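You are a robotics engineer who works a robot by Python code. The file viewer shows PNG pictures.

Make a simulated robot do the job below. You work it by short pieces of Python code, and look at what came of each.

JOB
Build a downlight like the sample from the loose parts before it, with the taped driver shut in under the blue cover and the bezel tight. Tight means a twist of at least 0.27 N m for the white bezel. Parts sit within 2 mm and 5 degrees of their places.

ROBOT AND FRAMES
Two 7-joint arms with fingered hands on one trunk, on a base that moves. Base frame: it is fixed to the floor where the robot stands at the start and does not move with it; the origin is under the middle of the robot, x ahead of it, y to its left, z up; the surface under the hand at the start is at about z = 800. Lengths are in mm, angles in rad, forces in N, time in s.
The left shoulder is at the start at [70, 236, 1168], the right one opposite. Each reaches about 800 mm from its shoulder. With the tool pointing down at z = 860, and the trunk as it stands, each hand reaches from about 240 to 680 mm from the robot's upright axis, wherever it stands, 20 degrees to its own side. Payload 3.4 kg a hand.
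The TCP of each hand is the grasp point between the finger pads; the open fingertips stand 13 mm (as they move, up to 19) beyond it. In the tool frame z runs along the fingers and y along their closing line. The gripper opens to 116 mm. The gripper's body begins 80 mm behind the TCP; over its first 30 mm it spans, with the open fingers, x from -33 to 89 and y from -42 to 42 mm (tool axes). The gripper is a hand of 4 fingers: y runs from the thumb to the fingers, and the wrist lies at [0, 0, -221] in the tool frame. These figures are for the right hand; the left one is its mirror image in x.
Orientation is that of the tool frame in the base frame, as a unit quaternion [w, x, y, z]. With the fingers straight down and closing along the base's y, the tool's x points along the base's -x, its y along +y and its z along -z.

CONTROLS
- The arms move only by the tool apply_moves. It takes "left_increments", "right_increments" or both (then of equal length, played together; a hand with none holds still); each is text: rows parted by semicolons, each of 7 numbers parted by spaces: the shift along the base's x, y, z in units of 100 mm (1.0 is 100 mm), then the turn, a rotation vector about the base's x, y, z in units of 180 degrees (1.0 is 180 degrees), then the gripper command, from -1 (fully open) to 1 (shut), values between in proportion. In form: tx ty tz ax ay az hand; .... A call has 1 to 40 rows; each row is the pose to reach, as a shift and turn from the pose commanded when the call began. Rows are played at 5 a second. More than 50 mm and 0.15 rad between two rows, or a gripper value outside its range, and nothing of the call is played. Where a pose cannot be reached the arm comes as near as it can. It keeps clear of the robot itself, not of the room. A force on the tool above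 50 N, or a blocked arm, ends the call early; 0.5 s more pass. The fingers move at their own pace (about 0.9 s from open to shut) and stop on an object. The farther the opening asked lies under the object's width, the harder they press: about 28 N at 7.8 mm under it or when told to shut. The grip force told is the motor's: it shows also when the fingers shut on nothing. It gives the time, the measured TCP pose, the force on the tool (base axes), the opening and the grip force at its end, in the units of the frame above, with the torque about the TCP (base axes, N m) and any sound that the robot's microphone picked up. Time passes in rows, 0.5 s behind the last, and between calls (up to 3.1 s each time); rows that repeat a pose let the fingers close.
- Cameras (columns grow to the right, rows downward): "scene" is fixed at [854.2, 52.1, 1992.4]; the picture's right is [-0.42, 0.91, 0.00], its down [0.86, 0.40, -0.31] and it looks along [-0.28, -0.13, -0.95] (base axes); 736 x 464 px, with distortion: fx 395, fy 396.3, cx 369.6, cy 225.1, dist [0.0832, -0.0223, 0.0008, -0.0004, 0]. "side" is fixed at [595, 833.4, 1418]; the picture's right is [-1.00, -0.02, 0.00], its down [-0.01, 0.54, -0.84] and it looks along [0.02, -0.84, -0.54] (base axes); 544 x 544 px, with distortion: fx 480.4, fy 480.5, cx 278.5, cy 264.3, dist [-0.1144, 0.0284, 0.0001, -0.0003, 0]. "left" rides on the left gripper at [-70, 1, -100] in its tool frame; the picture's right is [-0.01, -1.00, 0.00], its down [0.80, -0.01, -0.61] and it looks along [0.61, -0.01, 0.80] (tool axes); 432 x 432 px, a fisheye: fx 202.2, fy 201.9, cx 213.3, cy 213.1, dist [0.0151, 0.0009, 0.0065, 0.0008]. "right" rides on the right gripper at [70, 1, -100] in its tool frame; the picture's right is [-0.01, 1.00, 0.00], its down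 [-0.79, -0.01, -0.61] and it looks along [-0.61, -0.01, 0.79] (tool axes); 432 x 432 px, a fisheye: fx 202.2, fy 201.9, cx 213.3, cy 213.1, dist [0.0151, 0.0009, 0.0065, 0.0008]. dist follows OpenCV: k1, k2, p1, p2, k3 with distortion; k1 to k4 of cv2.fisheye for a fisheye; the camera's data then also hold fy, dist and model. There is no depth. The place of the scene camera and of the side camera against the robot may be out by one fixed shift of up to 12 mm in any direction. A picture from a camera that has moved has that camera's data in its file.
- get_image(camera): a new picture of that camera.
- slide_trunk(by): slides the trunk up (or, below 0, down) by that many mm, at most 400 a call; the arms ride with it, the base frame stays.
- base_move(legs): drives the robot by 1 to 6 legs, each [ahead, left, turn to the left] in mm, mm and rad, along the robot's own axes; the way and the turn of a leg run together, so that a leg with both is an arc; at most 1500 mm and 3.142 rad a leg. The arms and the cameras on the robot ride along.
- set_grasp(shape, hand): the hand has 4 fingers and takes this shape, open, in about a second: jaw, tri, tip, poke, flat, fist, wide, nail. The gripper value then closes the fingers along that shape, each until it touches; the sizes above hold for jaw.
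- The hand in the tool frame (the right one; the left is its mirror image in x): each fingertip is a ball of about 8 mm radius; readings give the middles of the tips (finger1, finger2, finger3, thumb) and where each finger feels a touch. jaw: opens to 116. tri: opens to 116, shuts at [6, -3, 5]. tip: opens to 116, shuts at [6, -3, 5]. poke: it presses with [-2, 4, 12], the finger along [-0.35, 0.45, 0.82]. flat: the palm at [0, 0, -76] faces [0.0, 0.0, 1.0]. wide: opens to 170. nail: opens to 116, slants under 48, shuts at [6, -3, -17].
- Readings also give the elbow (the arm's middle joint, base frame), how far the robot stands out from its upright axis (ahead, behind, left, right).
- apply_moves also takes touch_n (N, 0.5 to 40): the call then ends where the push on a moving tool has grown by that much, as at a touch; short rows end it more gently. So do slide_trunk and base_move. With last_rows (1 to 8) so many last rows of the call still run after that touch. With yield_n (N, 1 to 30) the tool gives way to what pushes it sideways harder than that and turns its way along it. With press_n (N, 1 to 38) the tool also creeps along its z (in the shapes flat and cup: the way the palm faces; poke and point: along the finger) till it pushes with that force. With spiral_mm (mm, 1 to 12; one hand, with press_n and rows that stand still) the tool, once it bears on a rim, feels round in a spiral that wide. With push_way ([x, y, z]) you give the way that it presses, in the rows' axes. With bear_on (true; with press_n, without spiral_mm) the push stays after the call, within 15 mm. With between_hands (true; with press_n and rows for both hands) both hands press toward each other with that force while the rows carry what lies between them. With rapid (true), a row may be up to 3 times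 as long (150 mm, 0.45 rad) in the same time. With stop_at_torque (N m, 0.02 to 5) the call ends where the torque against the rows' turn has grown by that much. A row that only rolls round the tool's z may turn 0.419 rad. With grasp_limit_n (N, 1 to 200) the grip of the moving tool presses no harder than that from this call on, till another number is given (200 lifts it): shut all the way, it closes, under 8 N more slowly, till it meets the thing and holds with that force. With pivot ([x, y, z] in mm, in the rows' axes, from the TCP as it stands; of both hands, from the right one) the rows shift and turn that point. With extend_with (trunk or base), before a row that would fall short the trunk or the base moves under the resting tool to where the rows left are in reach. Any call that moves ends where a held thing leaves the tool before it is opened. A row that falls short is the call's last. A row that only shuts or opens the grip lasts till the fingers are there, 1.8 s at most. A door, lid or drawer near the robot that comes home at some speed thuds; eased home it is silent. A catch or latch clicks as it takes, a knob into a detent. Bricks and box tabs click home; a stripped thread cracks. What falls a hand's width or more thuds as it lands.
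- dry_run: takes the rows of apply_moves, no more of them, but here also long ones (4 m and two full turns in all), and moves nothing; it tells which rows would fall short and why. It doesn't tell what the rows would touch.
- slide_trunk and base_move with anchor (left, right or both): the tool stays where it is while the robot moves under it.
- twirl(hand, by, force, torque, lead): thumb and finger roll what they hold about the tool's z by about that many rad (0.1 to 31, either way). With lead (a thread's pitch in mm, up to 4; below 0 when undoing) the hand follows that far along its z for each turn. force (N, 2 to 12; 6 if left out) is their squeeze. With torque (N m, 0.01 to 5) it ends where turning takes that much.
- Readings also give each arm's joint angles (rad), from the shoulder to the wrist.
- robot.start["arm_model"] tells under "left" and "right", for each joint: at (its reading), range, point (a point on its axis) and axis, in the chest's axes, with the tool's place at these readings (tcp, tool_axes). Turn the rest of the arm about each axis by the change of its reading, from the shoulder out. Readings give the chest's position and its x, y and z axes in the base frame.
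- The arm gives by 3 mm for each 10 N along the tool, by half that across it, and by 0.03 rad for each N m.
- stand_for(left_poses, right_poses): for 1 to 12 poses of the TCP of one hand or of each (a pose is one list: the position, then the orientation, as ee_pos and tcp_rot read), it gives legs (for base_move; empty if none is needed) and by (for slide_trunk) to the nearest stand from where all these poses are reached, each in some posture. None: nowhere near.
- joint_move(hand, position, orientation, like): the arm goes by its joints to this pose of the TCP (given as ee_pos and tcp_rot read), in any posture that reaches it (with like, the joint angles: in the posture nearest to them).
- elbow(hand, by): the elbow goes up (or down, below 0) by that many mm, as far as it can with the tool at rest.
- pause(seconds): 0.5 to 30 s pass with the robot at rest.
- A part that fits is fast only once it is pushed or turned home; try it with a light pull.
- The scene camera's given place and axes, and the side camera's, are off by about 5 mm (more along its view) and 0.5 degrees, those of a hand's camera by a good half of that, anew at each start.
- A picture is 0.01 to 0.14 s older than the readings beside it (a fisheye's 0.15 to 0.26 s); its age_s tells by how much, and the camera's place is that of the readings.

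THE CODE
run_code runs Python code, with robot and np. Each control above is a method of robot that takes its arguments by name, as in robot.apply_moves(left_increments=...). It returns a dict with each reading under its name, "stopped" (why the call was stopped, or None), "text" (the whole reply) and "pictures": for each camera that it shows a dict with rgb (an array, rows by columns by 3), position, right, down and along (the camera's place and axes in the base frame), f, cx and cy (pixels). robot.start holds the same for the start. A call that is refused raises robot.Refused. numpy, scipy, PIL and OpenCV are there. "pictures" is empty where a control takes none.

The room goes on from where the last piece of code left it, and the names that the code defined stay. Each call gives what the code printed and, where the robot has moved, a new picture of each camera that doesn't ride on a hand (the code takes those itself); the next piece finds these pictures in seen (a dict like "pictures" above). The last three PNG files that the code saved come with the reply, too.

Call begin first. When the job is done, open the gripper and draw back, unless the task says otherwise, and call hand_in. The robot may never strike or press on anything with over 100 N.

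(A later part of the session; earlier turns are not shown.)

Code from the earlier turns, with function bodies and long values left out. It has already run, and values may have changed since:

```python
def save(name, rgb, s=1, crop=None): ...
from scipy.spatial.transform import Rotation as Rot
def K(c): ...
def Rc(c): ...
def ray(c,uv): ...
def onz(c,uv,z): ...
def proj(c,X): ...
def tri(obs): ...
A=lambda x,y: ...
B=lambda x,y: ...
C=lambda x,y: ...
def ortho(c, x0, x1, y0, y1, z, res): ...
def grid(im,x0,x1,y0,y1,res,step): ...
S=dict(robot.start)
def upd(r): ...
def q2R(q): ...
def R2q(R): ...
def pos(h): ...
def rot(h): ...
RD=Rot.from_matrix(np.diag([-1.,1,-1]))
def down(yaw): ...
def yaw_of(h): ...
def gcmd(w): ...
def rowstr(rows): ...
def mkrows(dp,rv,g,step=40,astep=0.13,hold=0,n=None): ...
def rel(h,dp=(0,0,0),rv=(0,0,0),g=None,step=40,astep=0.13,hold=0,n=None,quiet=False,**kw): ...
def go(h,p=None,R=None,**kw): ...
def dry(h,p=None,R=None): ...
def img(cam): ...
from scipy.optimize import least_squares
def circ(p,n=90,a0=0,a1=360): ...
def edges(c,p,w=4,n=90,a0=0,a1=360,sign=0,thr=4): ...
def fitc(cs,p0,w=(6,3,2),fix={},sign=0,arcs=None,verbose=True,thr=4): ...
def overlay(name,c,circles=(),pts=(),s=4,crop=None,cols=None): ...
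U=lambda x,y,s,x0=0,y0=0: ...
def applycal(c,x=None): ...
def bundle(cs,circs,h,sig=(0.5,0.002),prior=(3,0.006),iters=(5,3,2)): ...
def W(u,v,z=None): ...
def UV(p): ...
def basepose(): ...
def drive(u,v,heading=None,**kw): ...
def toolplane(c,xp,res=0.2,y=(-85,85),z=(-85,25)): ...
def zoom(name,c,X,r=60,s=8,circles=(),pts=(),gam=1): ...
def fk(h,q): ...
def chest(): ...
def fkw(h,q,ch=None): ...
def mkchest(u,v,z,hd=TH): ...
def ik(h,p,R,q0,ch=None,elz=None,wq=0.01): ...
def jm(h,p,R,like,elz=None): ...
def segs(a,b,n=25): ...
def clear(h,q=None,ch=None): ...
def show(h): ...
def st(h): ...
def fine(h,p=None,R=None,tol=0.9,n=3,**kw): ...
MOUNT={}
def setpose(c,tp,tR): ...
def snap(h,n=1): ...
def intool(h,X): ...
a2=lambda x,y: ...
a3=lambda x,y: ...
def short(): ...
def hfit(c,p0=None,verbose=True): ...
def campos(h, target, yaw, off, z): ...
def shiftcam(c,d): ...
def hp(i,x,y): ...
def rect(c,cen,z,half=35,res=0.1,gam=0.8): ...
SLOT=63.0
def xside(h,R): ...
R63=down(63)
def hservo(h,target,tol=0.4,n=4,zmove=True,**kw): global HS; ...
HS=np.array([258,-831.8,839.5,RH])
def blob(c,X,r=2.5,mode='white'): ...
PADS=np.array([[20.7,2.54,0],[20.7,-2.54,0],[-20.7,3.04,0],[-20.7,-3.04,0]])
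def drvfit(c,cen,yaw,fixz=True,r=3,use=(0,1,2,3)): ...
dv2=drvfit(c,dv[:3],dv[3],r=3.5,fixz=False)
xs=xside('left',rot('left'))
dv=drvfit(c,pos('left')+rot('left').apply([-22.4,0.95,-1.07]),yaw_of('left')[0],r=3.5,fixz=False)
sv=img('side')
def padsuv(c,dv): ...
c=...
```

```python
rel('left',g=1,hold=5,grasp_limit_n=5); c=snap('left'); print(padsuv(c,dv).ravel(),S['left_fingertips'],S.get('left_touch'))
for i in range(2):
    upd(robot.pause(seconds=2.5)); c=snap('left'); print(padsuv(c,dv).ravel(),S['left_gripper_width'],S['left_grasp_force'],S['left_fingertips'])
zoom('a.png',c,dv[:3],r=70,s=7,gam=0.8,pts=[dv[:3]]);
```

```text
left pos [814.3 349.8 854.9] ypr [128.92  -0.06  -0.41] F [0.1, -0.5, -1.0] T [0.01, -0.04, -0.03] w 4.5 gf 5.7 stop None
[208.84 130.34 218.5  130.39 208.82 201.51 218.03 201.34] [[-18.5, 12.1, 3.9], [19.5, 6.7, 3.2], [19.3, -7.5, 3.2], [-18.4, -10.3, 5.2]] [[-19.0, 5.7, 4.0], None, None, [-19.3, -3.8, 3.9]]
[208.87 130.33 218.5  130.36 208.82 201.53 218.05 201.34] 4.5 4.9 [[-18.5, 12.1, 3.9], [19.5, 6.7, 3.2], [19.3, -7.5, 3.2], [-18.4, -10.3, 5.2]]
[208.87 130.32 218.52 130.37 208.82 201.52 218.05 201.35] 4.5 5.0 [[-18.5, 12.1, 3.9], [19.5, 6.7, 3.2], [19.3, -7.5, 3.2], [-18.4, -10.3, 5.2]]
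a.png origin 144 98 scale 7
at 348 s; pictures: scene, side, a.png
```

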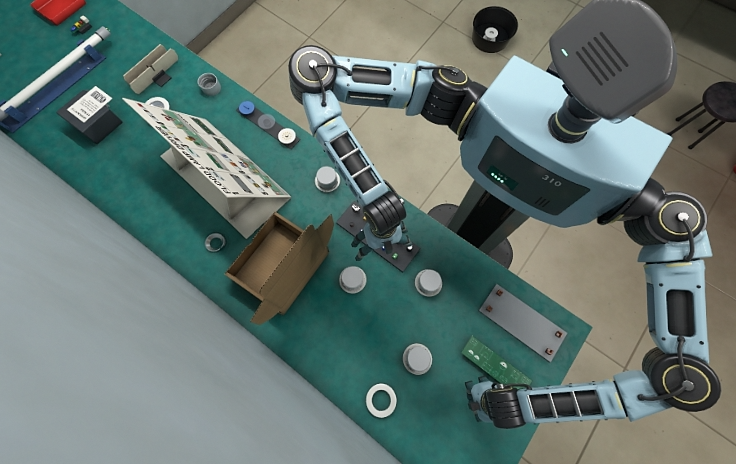

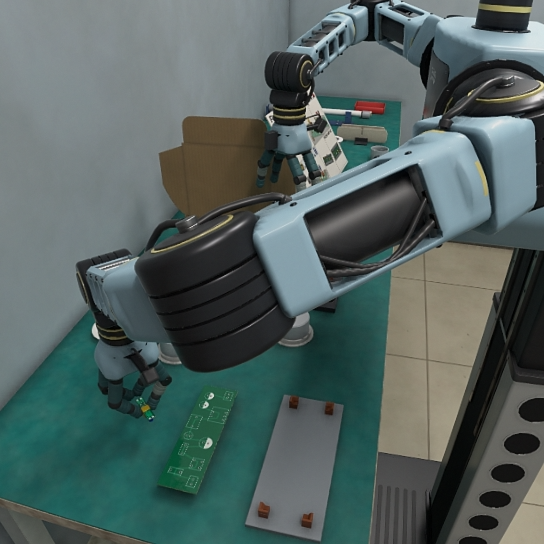

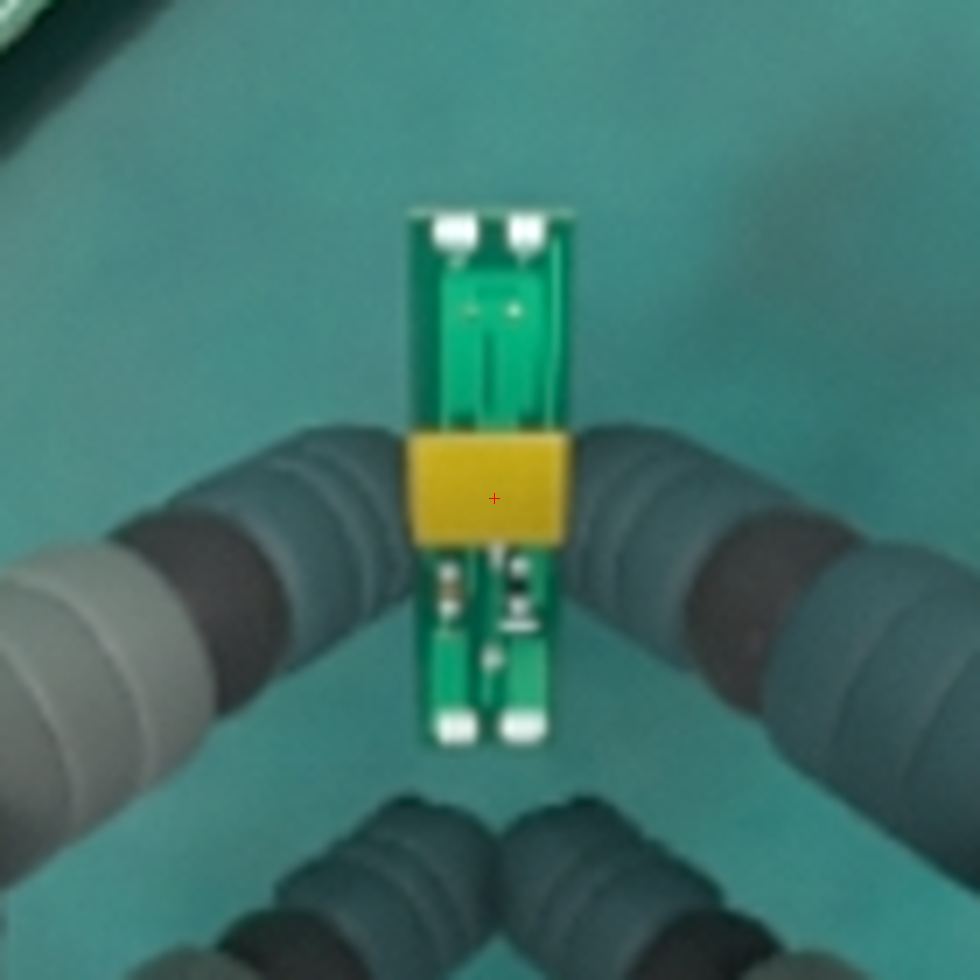

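```python
go('left',W(640,470,980),down(100),step=20); st('left')
r=drive(0,280)
r=drive(0,-700)
show('left'); st('left'); st('right'); print(UV(pos('left')),UV(pos('right')))
c=snap('left'); 
def curdrv(h='left',c=None):
    return drvfit(c,pos(h)+rot(h).apply([-22.6,0.6,-2]),yaw_of(h)[0],r=3.5,fixz=False)
dv=curdrv(c=c); print(padsuv(c,dv).ravel())
save('a.png',c['rgb'],2.5)
```

```text
left pos [724.1 325.6 981.6] ypr [100.3   -0.47   0.2 ] F [-0.1, -0.4, -0.1] T [0.01, 0.02, 0.0] w 4.5 gf 4.7 stop None
   elbow [476.61 722.66] 1266.7 {'lid': 522, 'sheet': 754} [1.518, 0.939, -1.775, 2.049, -1.726, 1.367, 1.508] chest z 1284.7
base [ 58.6 272.2  -0.2] [  0.24 278.44] None stands out [468.0, 263.0, 506.0, 528.0]
base [-152.2 -686.6   -0.2] [  -4.89 -703.25] None stands out [468.0, 263.0, 505.0, 530.0]
left pos [ 288.8 -588.6  981.8] ypr [99.98 -0.38  0.28] F [-0.8, -0.9, -0.2] T [0.02, 0.01, 0.03] w 4.5 gf 5.0 stop None
   elbow [ 245.45 -260.44] 1269.3 {'lid': 462, 'sheet': 264} [1.518, 0.937, -1.773, 2.046, -1.721, 1.37, 1.506] chest z 1284.6
   elbow [  222.93 -1161.06] 1329.9 {'lid': 865, 'sheet': 343} [1.946, 1.042, -2.077, 2.327, -1.553, 1.309, 1.894] chest z 1284.6
[ 405.77 -514.99] [ 347.35 -891.29]
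driver [ 284.16 -566.35  984.22  100.15] res [-0.37  0.06  0.36  0.07 -0.55 -0.13  0.56 -0.01]
[208.71 130.45 218.51 130.43 208.76 201.62 218.14 201.45]
at 357 s; pictures: scene, side, a.png
```

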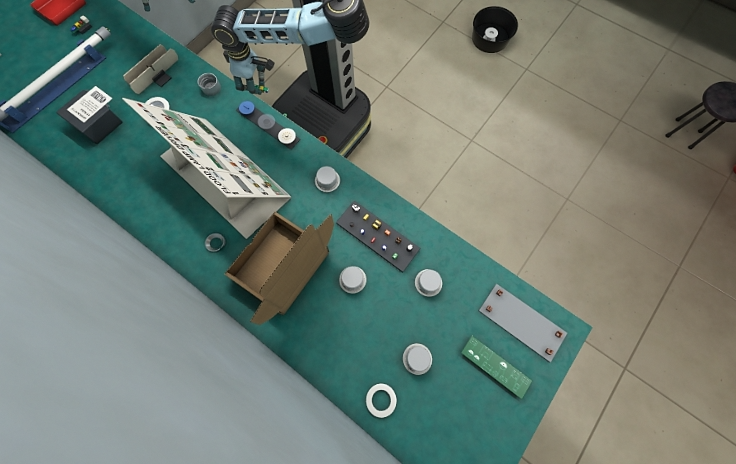

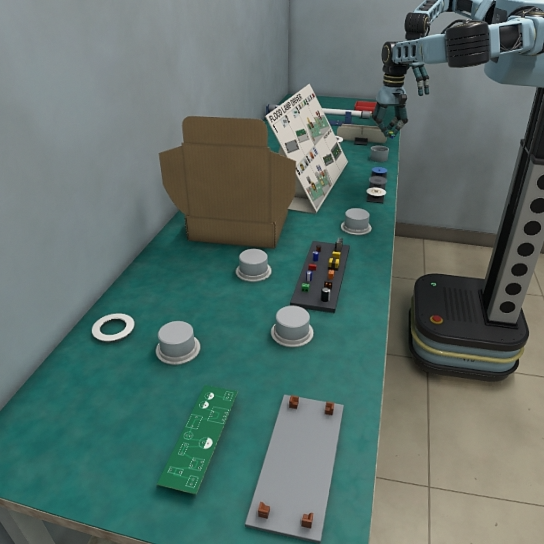

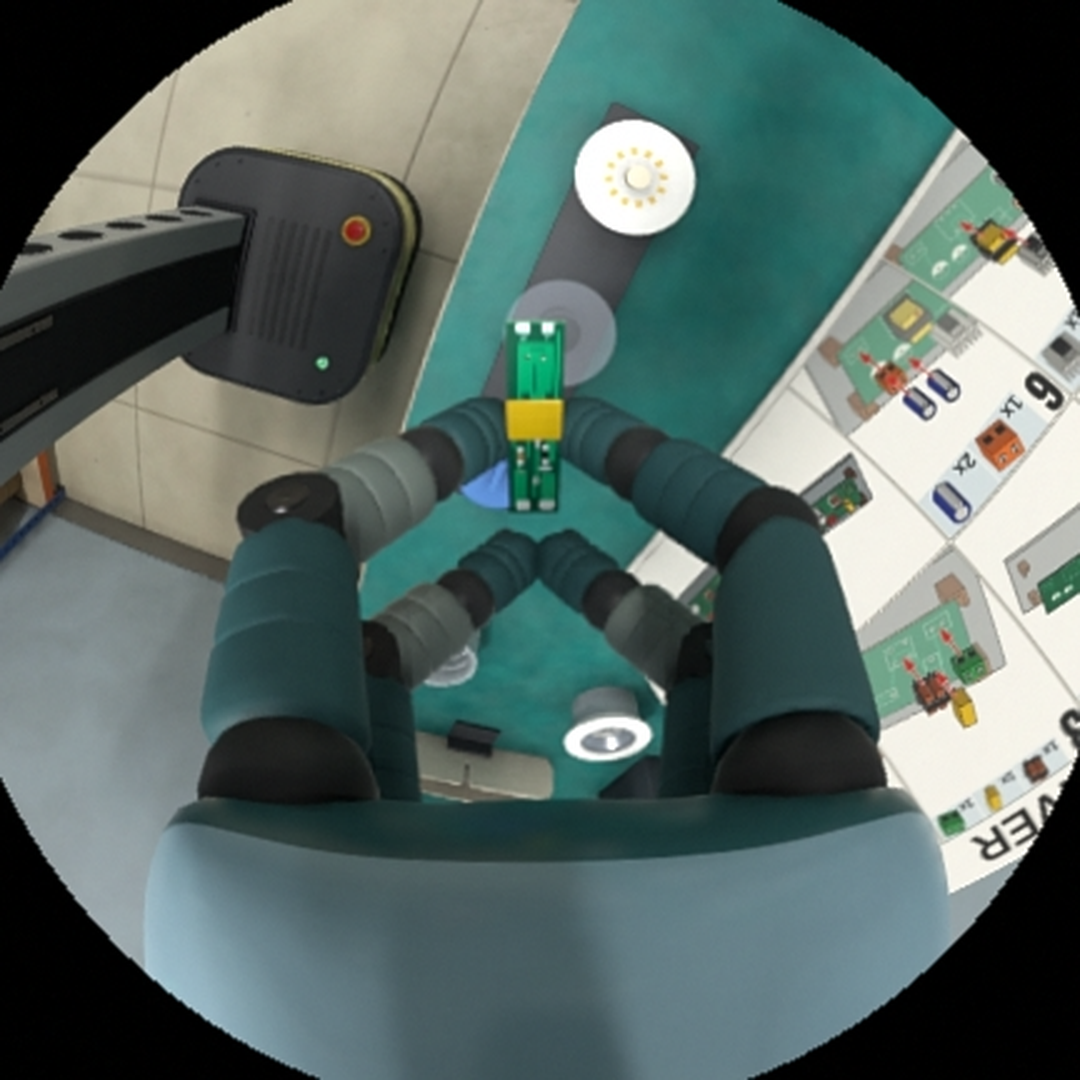

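```python
go('right',W(280,-930,1000),down(25),step=30); st('right')
go('left',np.r_[HS[:2]-xside('left',R63)[:2]*22.5,900],R63,step=20,hold=2); st('left')
Ro=down(20)
tp=np.r_[HS[:2]+xside('right',Ro)[:2]*160,885]; print(UV(tp))
dry('right',tp,Ro)
go('right',tp,Ro,step=20,hold=2,touch_n=5); st('right')
cl=snap('left',2); cr=snap('right',2); dv=curdrv(c=cl)
zoom('a.png',cr,dv[:3],r=70,s=7,gam=0.7,pts=Rot.from_euler('z',dv[3],degrees=True).apply(PADS)+dv[:3]);
save('b.png',cr['rgb'],2.5)
```

```text
right pos [  97.7 -959.5 1007.1] ypr [28.96  0.17  0.19] F [0.2, -0.3, -0.5] T [0.01, -0.01, -0.02] w 115.8 gf 0.1 stop None right hand out of reach, approached as far as the arm can: row 3 (row 3: joint 4 at its end (1 is at the shoulder); short by 22.0 mm and 0.07 rad)
   elbow [  177.73 -1190.19] 1305.7 {'lid': 906, 'sheet': 386} [1.916, 1.253, -2.162, 2.513, -1.719, 1.332, 2.108] chest z 1283.5
left pos [ 247.9 -853.8  901.2] ypr [63.09 -0.02 -0.26] F [0.0, 0.7, -0.4] T [0.0, 0.0, -0.01] w 4.5 gf 4.5 stop None
   elbow [ 327.52 -501.59] 1210.7 {'lid': 548, 'sheet': 177} [1.306, -0.047, -1.791, 1.246, -1.766, 1.29, 1.084] chest z 1287.5
[ 291.09 -844.26]
every row is in reach
right fingertips at the last pose, as now bent (base frame): [[68.0, -830.0, 880.0], [104.0, -817.0, 880.0], [149.0, -941.0, 880.0], [115.0, -954.0, 880.0]]
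right pos [ 108.6 -884.7  886.3] ypr [19.92 -0.19 -0.43] F [-0.2, 0.1, -0.4] T [-0.02, -0.03, 0.01] w 115.8 gf 0.1 stop None
   elbow [  271.27 -1115.11] 1240.2 {'lid': 836, 'sheet': 302} [1.44, 0.799, -2.117, 2.271, -2.094, 1.169, 2.628] chest z 1282.8
driver [ 257.87 -833.3   903.7    63.36] res [-0.58  0.06  0.57  0.06 -0.28 -0.16  0.29  0.01]
a.png origin 143 257 scale 7
at 369 s; pictures: scene, side, a.png, b.png
```

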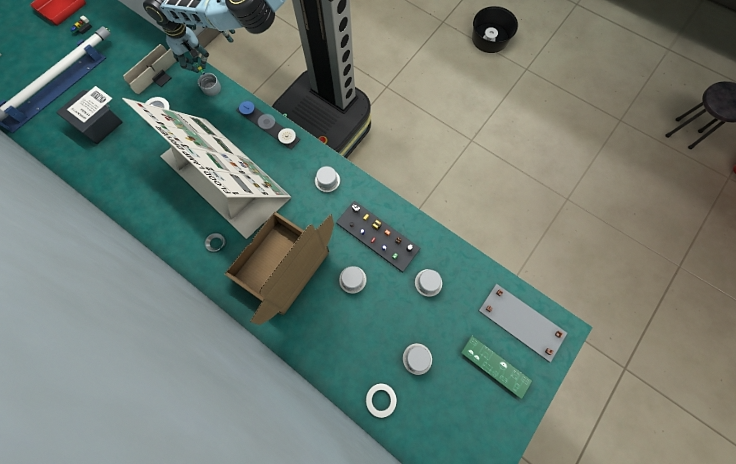

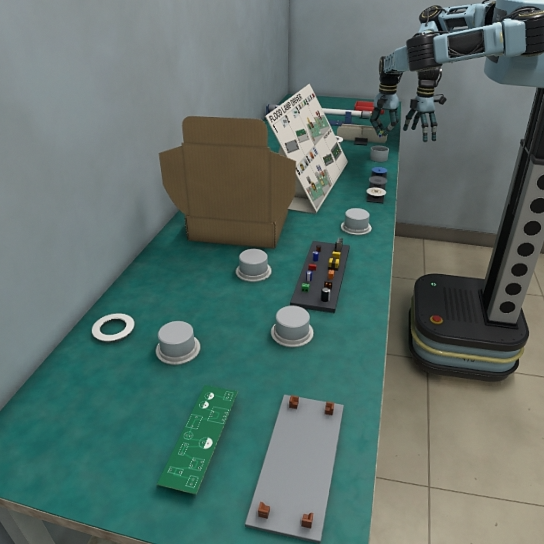

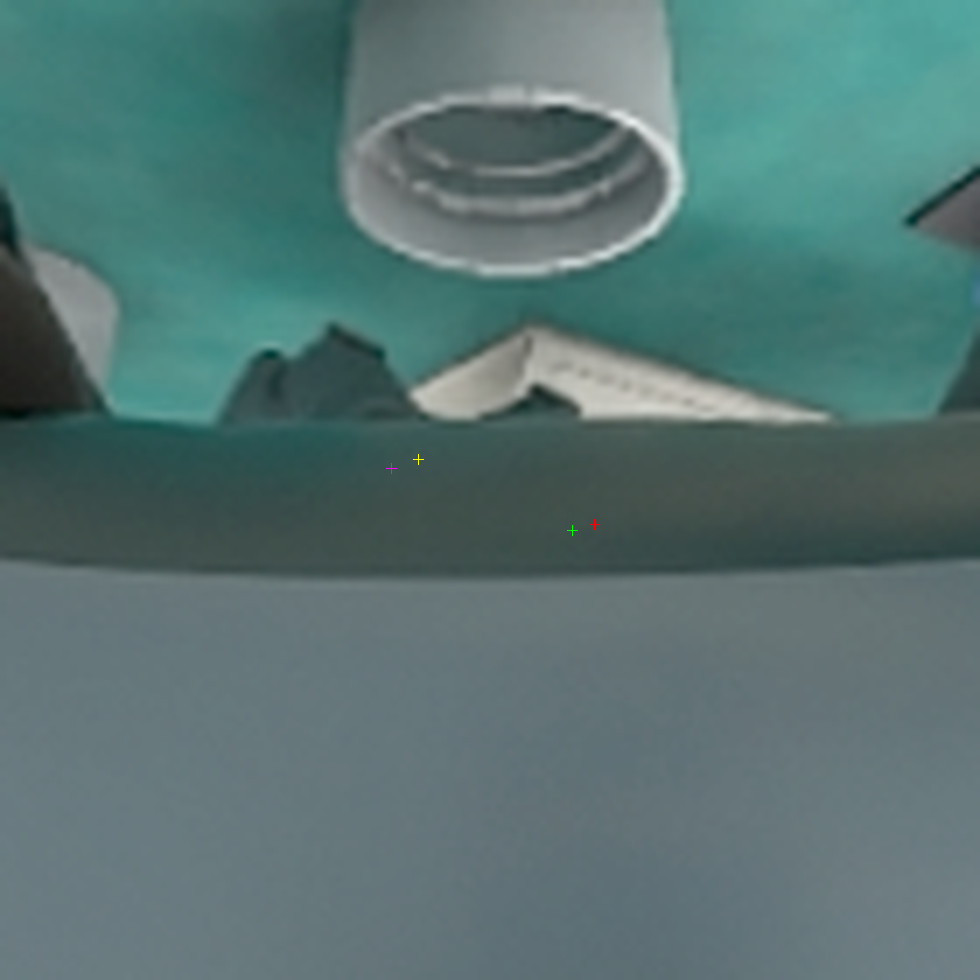

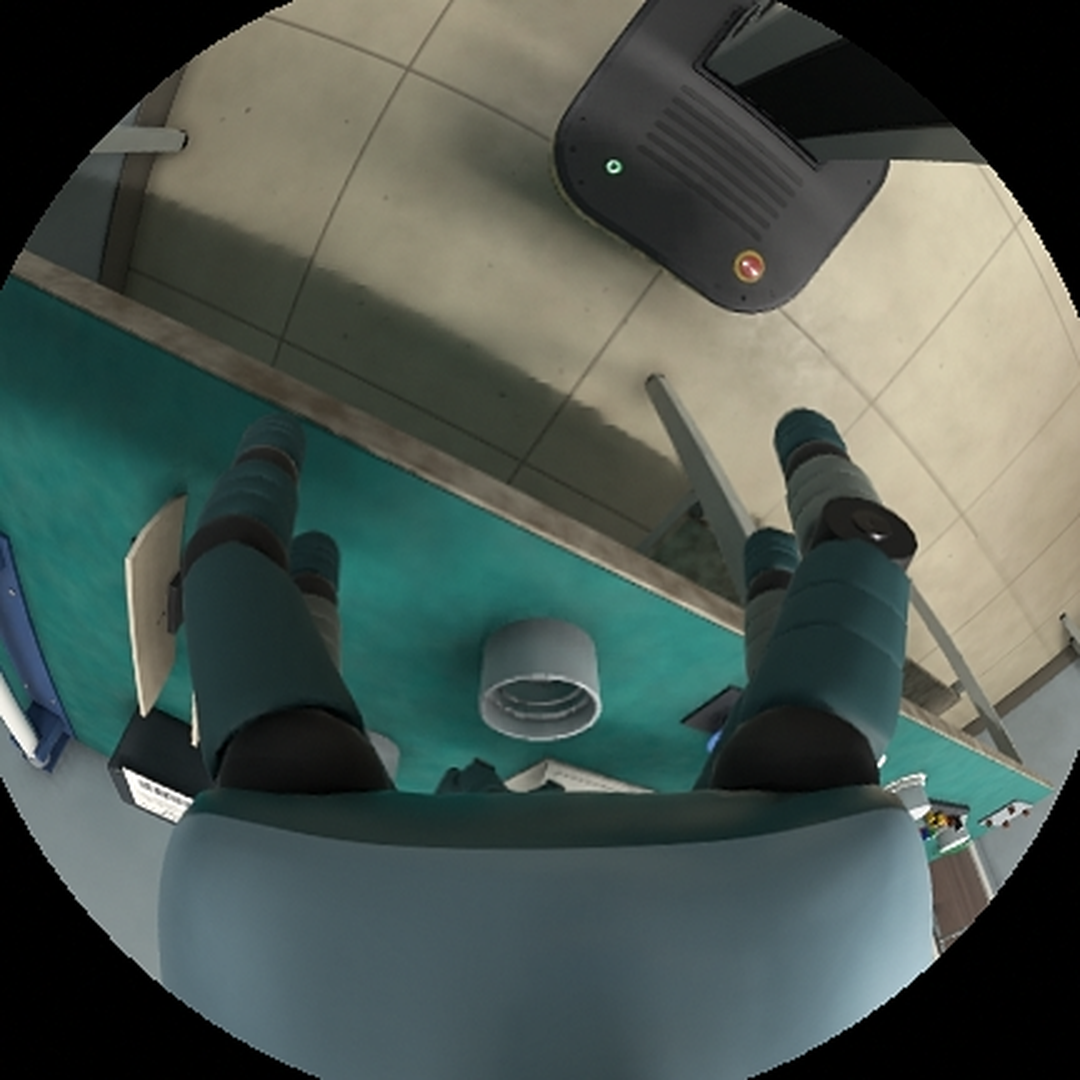

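```python
go('left',np.r_[HS[:2]-xside('left',R63)[:2]*22.5,866],R63,step=10,hold=2); st('left')
cl=snap('left',2); cr=snap('right',3); dv=curdrv(c=cl)
zoom('a.png',cr,dv[:3],r=45,s=12,gam=0.6,pts=Rot.from_euler('z',dv[3],degrees=True).apply(PADS)+dv[:3]);
hl=hfit(cl); hr=hfit(cr); print(intool('left',hl[:3]))
zoom('b.png',cl,dv[:3],r=90,s=6,gam=0.7,circles=[hl]);
```

```text
left pos [ 249.  -850.9  865.6] ypr [63.09  0.2  -0.12] F [0.7, -0.3, -0.6] T [-0.03, 0.03, -0.02] w 4.5 gf 5.2 stop None
   elbow [ 318.75 -513.18] 1192.4 {'lid': 548, 'sheet': 160} [1.262, -0.07, -1.841, 1.178, -1.775, 1.229, 1.059] chest z 1282.8
driver [ 258.9  -830.2   868.38   63.4 ] res [-0.59  0.06  0.58  0.07 -0.27 -0.15  0.28  0.01]
a.png origin 171 256 scale 12
fit [ 258.21 -832.77  839.38   32.5 ] med px [0.09] [60]
fit [ 248.11 -837.46  848.64   32.5 ] med px [0.26] [59]
[-20.43  -0.06  26.15]
b.png origin 123 78 scale 6
at 371 s; pictures: scene, side, a.png, b.png
```

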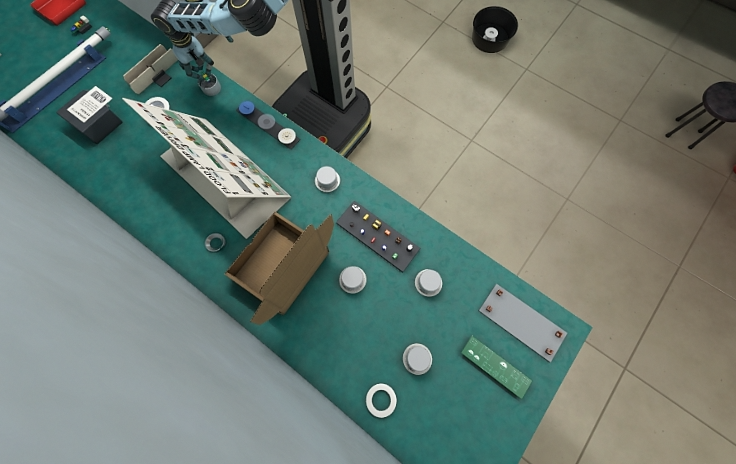

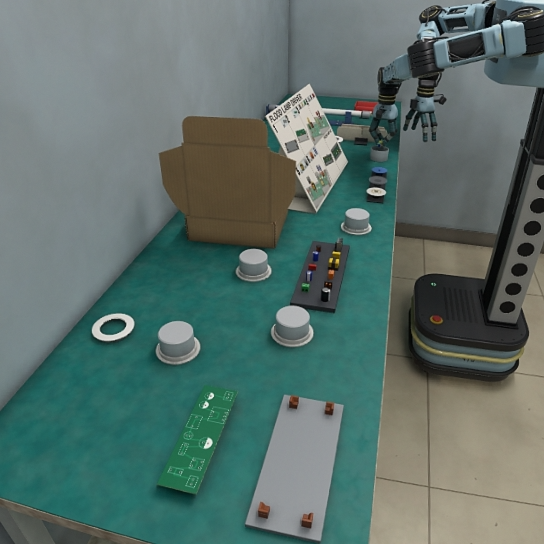

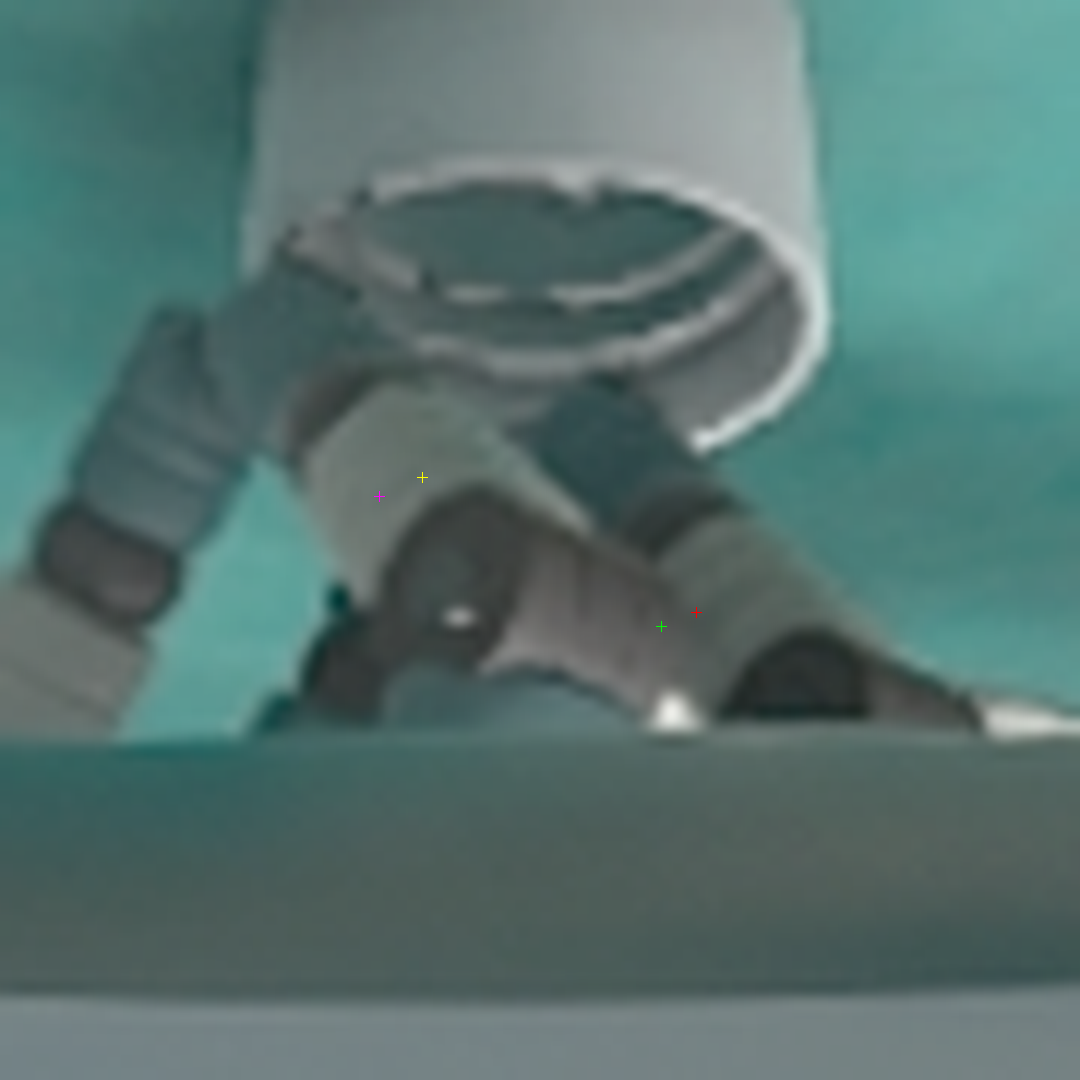

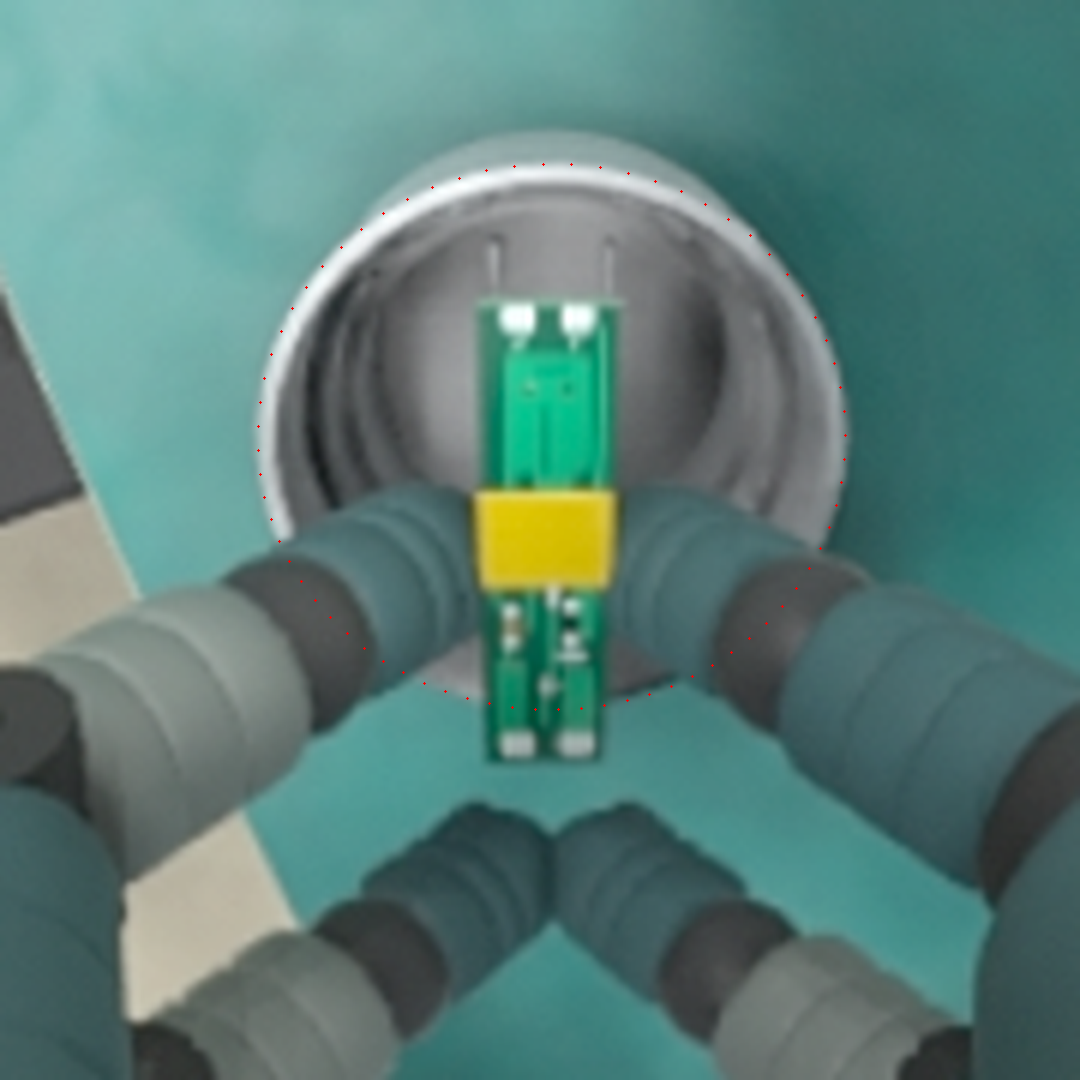

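```python
def drv_in_tool(c,ztop=0.5):
    dv=drvfit(c,c['tp']+c['tR'].apply([-22.6,0.6,-2]),(c['tR']*RD.inv()).as_euler('zyx',degrees=True)[0],r=3.5,fixz=False); uv=padsuv(c,dv)
    def model(x):
        Rm=Rot.from_euler('zy',[x[2],x[3]],degrees=True)*RD   # driver frame -> tool frame
        return Rm,np.array([x[0],x[1],ztop])
    def res(x):
        Rm,t=model(x); return (proj(c,c['tp']+c['tR'].apply(Rm.apply(PADS)+t))-uv).ravel()
    r=least_squares(res,[-22,0.6,0,0]); Rm,t=model(r.x); print('x,y,yaw,pitch',r.x,'res',r.fun.round(2)); return Rm,t
for zt in(1.5,0.5,-0.5): Rm,t=drv_in_tool(cl,zt)
Rm,t=drv_in_tool(cl,0.5)
DC=t+Rm.apply([0,0,-6.5]); print('driver centre in tool',DC)
Rgoal=Rot.from_euler('z',SLOT,degrees=True)*Rm.inv(); print((Rgoal*RD.inv()).as_euler('zyx',degrees=True))
go('right',W(270,-880,900),Ro,step=20)
go('left',R=Rgoal,hold=2)
def align(h,P,above,yoff=0,tol=0.35,n=5,zt=0.8,**kw):
    # bring tool point P to 'above' mm over the rim centre
    for i in range(n+1):
        c=snap(h); hs=hfit(c,verbose=False)
        d=hs[:3]+[0,0,above]+c['tR'].apply([0,yoff,0])-(c['tp']+c['tR'].apply(P))
        print('  error (tool axes)',c['tR'].inv().apply(d),'rim',hs[:3])
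        if (np.linalg.norm(d[:2])<tol and abs(d[2])<zt) or i==n: break
        if abs(d[2])<zt: d[2]=0
        r=rel(h,d,step=3,hold=1,quiet=True,**kw)
        if r['stopped']: show(h); break
    return c,hs
c,hs=align('left',DC,15,0.3)
zoom('b.png',c,pos('left')+rot('left').apply(DC),r=90,s=6,gam=0.7,circles=[hs]);
```

```text
driver [ 258.9  -830.2   868.38   63.4 ] res [-0.59  0.06  0.58  0.07 -0.27 -0.15  0.28  0.01]
x,y,yaw,pitch [-21.46   0.52  -0.28   6.56] res [-0.25 -0.    0.24  0.01 -0.16 -0.07  0.17  0.08]
driver [ 258.9  -830.2   868.38   63.4 ] res [-0.59  0.06  0.58  0.07 -0.27 -0.15  0.28  0.01]
x,y,yaw,pitch [-21.78   0.53  -0.28   4.9 ] res [-0.32 -0.01  0.31  0.   -0.18 -0.07  0.19  0.09]
driver [ 258.9  -830.2   868.38   63.4 ] res [-0.59  0.06  0.58  0.07 -0.27 -0.15  0.28  0.01]
x,y,yaw,pitch [-22.12   0.54  -0.29   3.36] res [-0.4  -0.01  0.39  0.   -0.21 -0.06  0.22  0.09]
driver [ 258.9  -830.2   868.38   63.4 ] res [-0.59  0.06  0.58  0.07 -0.27 -0.15  0.28  0.01]
x,y,yaw,pitch [-21.78   0.53  -0.28   4.9 ] res [-0.32 -0.01  0.31  0.   -0.18 -0.07  0.19  0.09]
driver centre in tool [-21.23   0.53   6.98]
[62.8  -2.24  4.36]
right pos [  81.1 -916.9  901.1] ypr [20.04 -0.05  0.36] F [0.4, 0.1, 0.5] T [0.0, 0.0, -0.01] w 115.8 gf 0.0 stop None
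left pos [ 249.7 -850.1  864.7] ypr [62.67 -2.33  4.77] F [0.2, -0.4, 0.0] T [0.0, -0.03, -0.02] w 4.5 gf 4.9 stop None
  error (tool axes) [ 2.63 -0.22  5.95] rim [ 258.75 -832.58  838.55]
  error (tool axes) [ 0.17 -0.94  0.46] rim [ 257.49 -832.8   839.64]
  error (tool axes) [-0.27  0.21 -1.47] rim [ 258.59 -832.44  840.81]
  error (tool axes) [0.53 0.24 0.01] rim [ 258.56 -832.81  838.96]
  error (tool axes) [0.1  0.74 0.52] rim [ 257.14 -832.56  840.59]
  error (tool axes) [-0.67  0.25  0.67] rim [ 257.64 -832.5   840.69]
b.png origin 123 74 scale 6
at 377 s; pictures: scene, side, b.png
```

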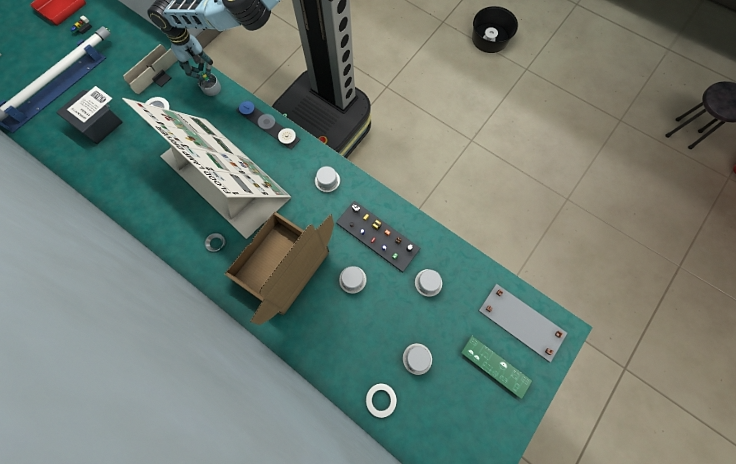

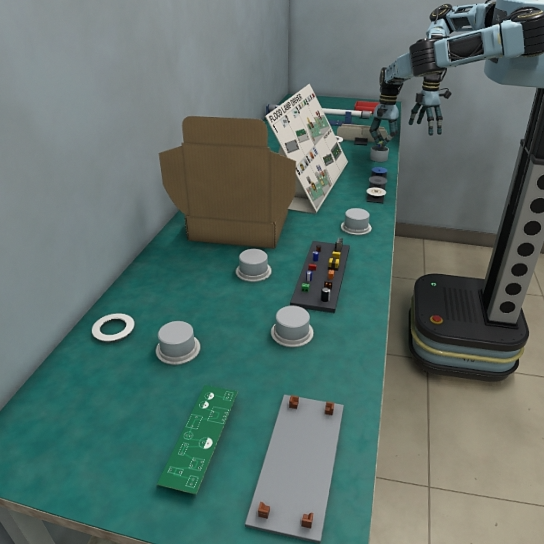

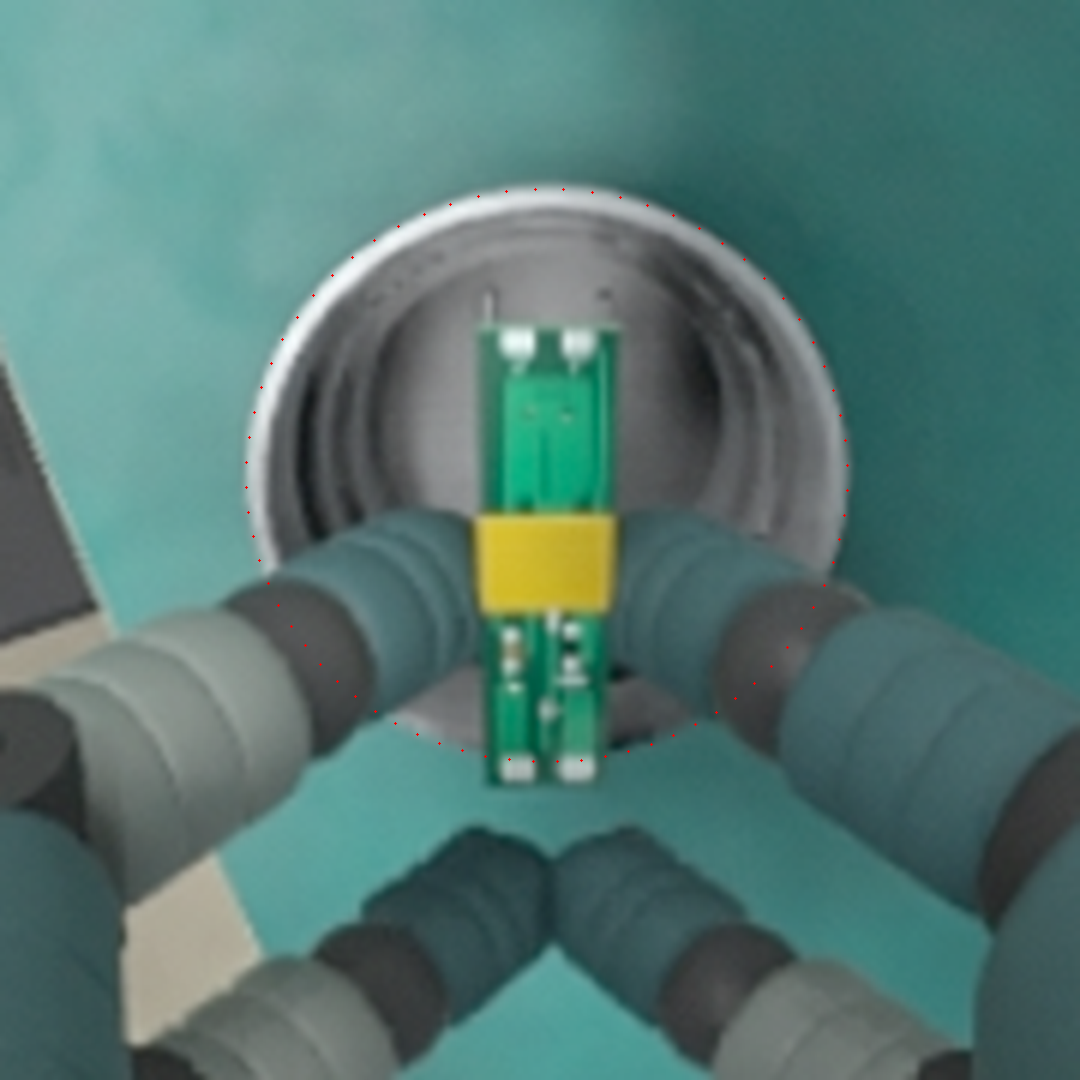

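```python
c,hs=align('left',DC,3,0.3,n=2,tol=0.6,touch_n=2.5); print(S.get('left_touch'))
c,hs=align('left',DC,-5,0.3,n=2,tol=0.6,touch_n=2.5); print(S.get('left_touch'))
c,hs=align('left',DC,-9.5,0.3,n=6,tol=0.35,zt=1.0,touch_n=2.5); print(S.get('left_touch')); show('left')
drv_in_tool(c)
zoom('b.png',c,pos('left')+rot('left').apply(DC),r=90,s=6,gam=0.7,circles=[hs]);
```

```text
error (tool axes) [ 0.43  0.25 12.7 ] rim [ 257.64 -832.49  840.61]
  error (tool axes) [ 0.24 -1.74  0.79] rim [ 257.58 -833.4   839.21]
  error (tool axes) [ 0.18 -0.84 -0.07] rim [ 258.53 -833.18  839.71]
[[-19.6, 5.4, 4.9], None, None, [-19.0, -3.9, 3.1]]
  error (tool axes) [ 0.93 -0.85  7.93] rim [ 258.54 -833.17  839.67]
  error (tool axes) [0.32 1.56 1.17] rim [ 257.54 -833.92  839.06]
  error (tool axes) [-0.67  0.42 -1.16] rim [ 256.22 -832.86  839.75]
[[-19.5, 5.6, 3.7], None, None, [-19.5, -3.7, 4.3]]
  error (tool axes) [-0.24  0.42  3.32] rim [ 256.21 -832.88  839.74]
  error (tool axes) [-0.1  -1.11  0.7 ] rim [ 257.38 -833.12  839.36]
  error (tool axes) [-0.2  -1.24 -0.4 ] rim [ 257.4  -833.28  840.37]
  error (tool axes) [ 0.52 -0.06 -0.23] rim [ 258.03 -834.96  840.63]
  error (tool axes) [ 0.26  0.71 -0.57] rim [ 257.25 -834.4   840.2 ]
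  error (tool axes) [-0.56  0.46 -1.54] rim [ 258.71 -833.57  839.94]
  error (tool axes) [ 0.34  0.08 -1.18] rim [ 258.55 -832.22  840.17]
[[-19.0, 7.3, 3.8], None, None, [-19.4, -3.9, 2.9]]
left pos [ 249.  -851.3  834.5] ypr [62.68 -2.49  4.73] F [0.0, 0.0, 0.0] T [0.04, -0.02, -0.02] w 5.2 gf 4.9 stop None
driver [ 257.93 -831.59  835.91   62.64] res [ 0.    0.05  0.01 -0.04 -0.11 -0.    0.1  -0.01]
x,y,yaw,pitch [-21.68   1.15  -0.06   5.18] res [-0.01  0.05  0.01 -0.04 -0.11  0.    0.11 -0.01]
b.png origin 123 74 scale 6
at 385 s; pictures: scene, side, b.png
```

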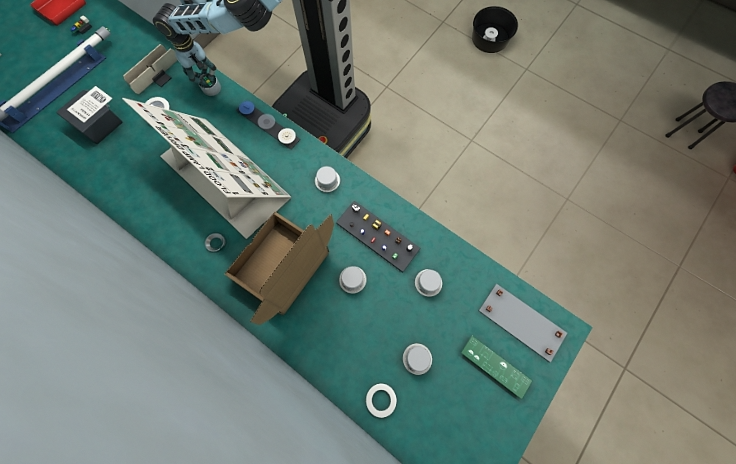

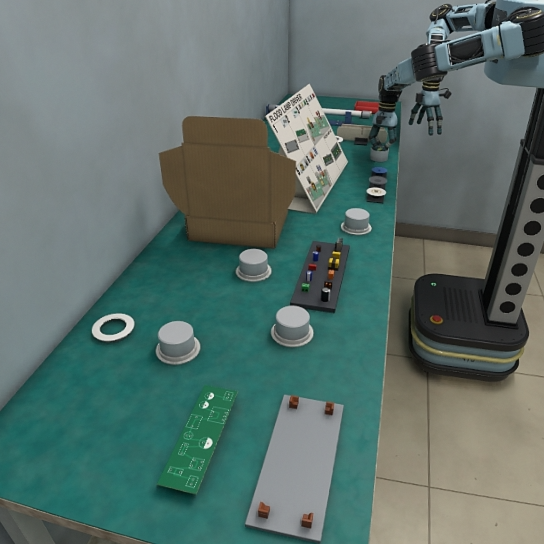

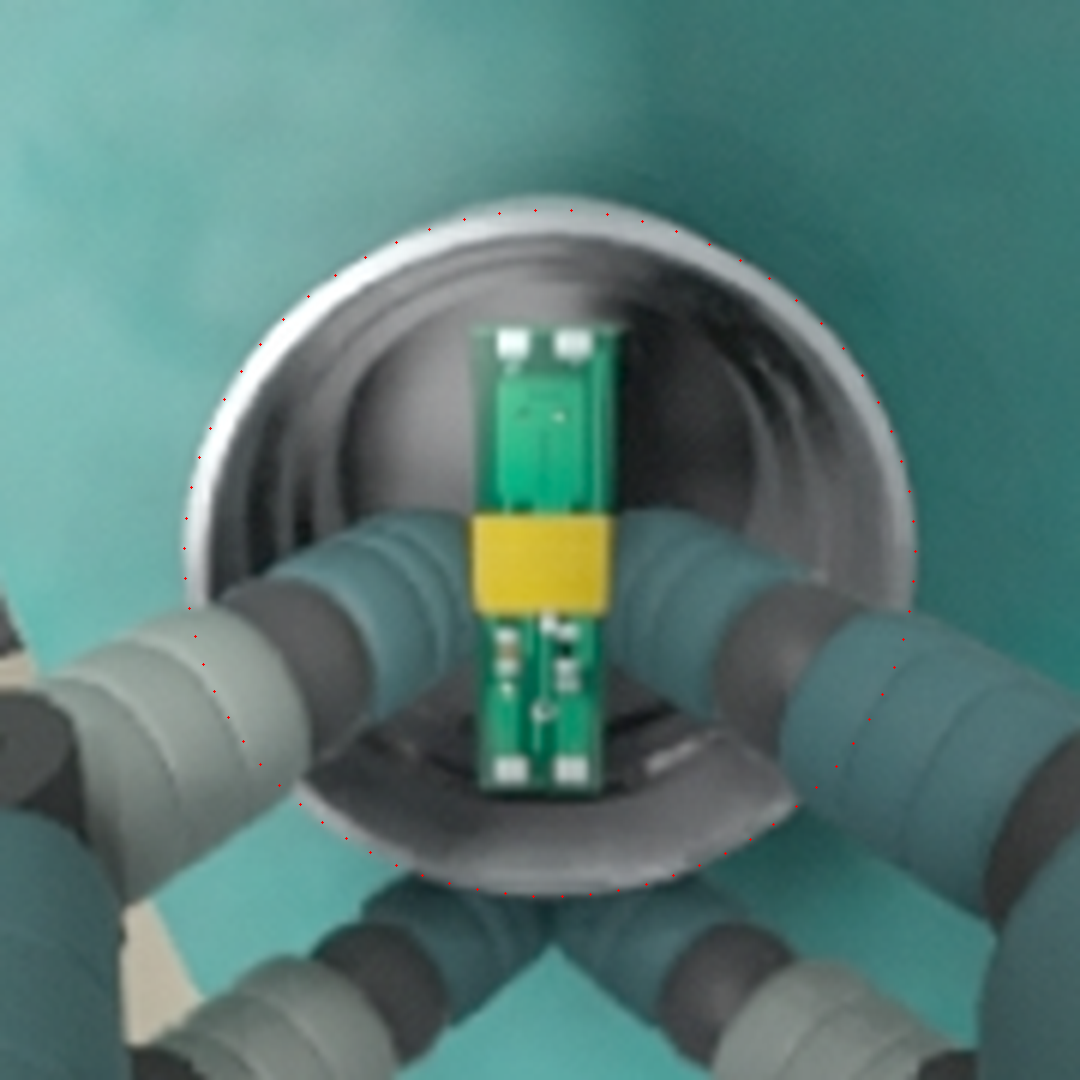

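```python
rel('left',g=gcmd(15),hold=2); print(S.get('left_touch'),S['left_fingertips']); print([l for l in S['text'].split('\n') if not l.startswith(('left_','right_'))])
c1=snap('left')
rel('left',[0,0,30],step=6,hold=1)
rel('left',g=gcmd(70),hold=2)
c=snap('left',2); hs=hfit(c)
zoom('a.png',c1,HS[:3],r=90,s=5,gam=0.7);
zoom('b.png',c,HS[:3]-[0,0,15],r=64,s=8,gam=0.7,circles=[hs]);
```

```text
left pos [ 248.9 -851.4  834.8] ypr [62.68 -2.43  4.83] F [0.9, 0.8, 0.2] T [0.03, 0.0, 0.06] w 13.0 gf 0.1 stop None
[None, None, None, [-17.7, -29.9, -2.9]] [[-18.7, 14.9, 5.2], [19.3, 14.1, 3.4], [18.6, -12.9, 3.6], [-19.5, -15.4, 5.2]]
['clock: 386.1', "left joints allow a turn about the tool's z of: [4.014, -2.094]", 'trunk travel left (down, up): [-791.0, 149.0]', 'robot x, y, heading: [-152.2, -686.3, -0.2]', 'stands out: [483.0, 263.0, 296.0, 527.0]', 'chest position: [-148.1, -688.0, 1282.4]', 'chest axes: [[0.9795, -0.2015, -0.0024], [0.2015, 0.9795, 0.0014], [0.0021, -0.0018, 1.0]]']
left pos [ 249.2 -852.1  865.4] ypr [62.68 -2.49  4.73] F [0.5, 0.5, -0.1] T [0.01, -0.03, -0.01] w 14.6 gf 0.0 stop None
left pos [ 249.  -852.4  865.4] ypr [62.68 -2.43  4.83] F [-0.2, -0.2, 0.1] T [0.0, -0.03, 0.01] w 70.6 gf 0.2 stop None
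fit [ 258.1  -832.31  839.     32.5 ] med px [0.1] [89]
a.png origin 123 80 scale 5
b.png origin 148 84 scale 8
at 389 s; pictures: scene, side, a.png, b.png
```

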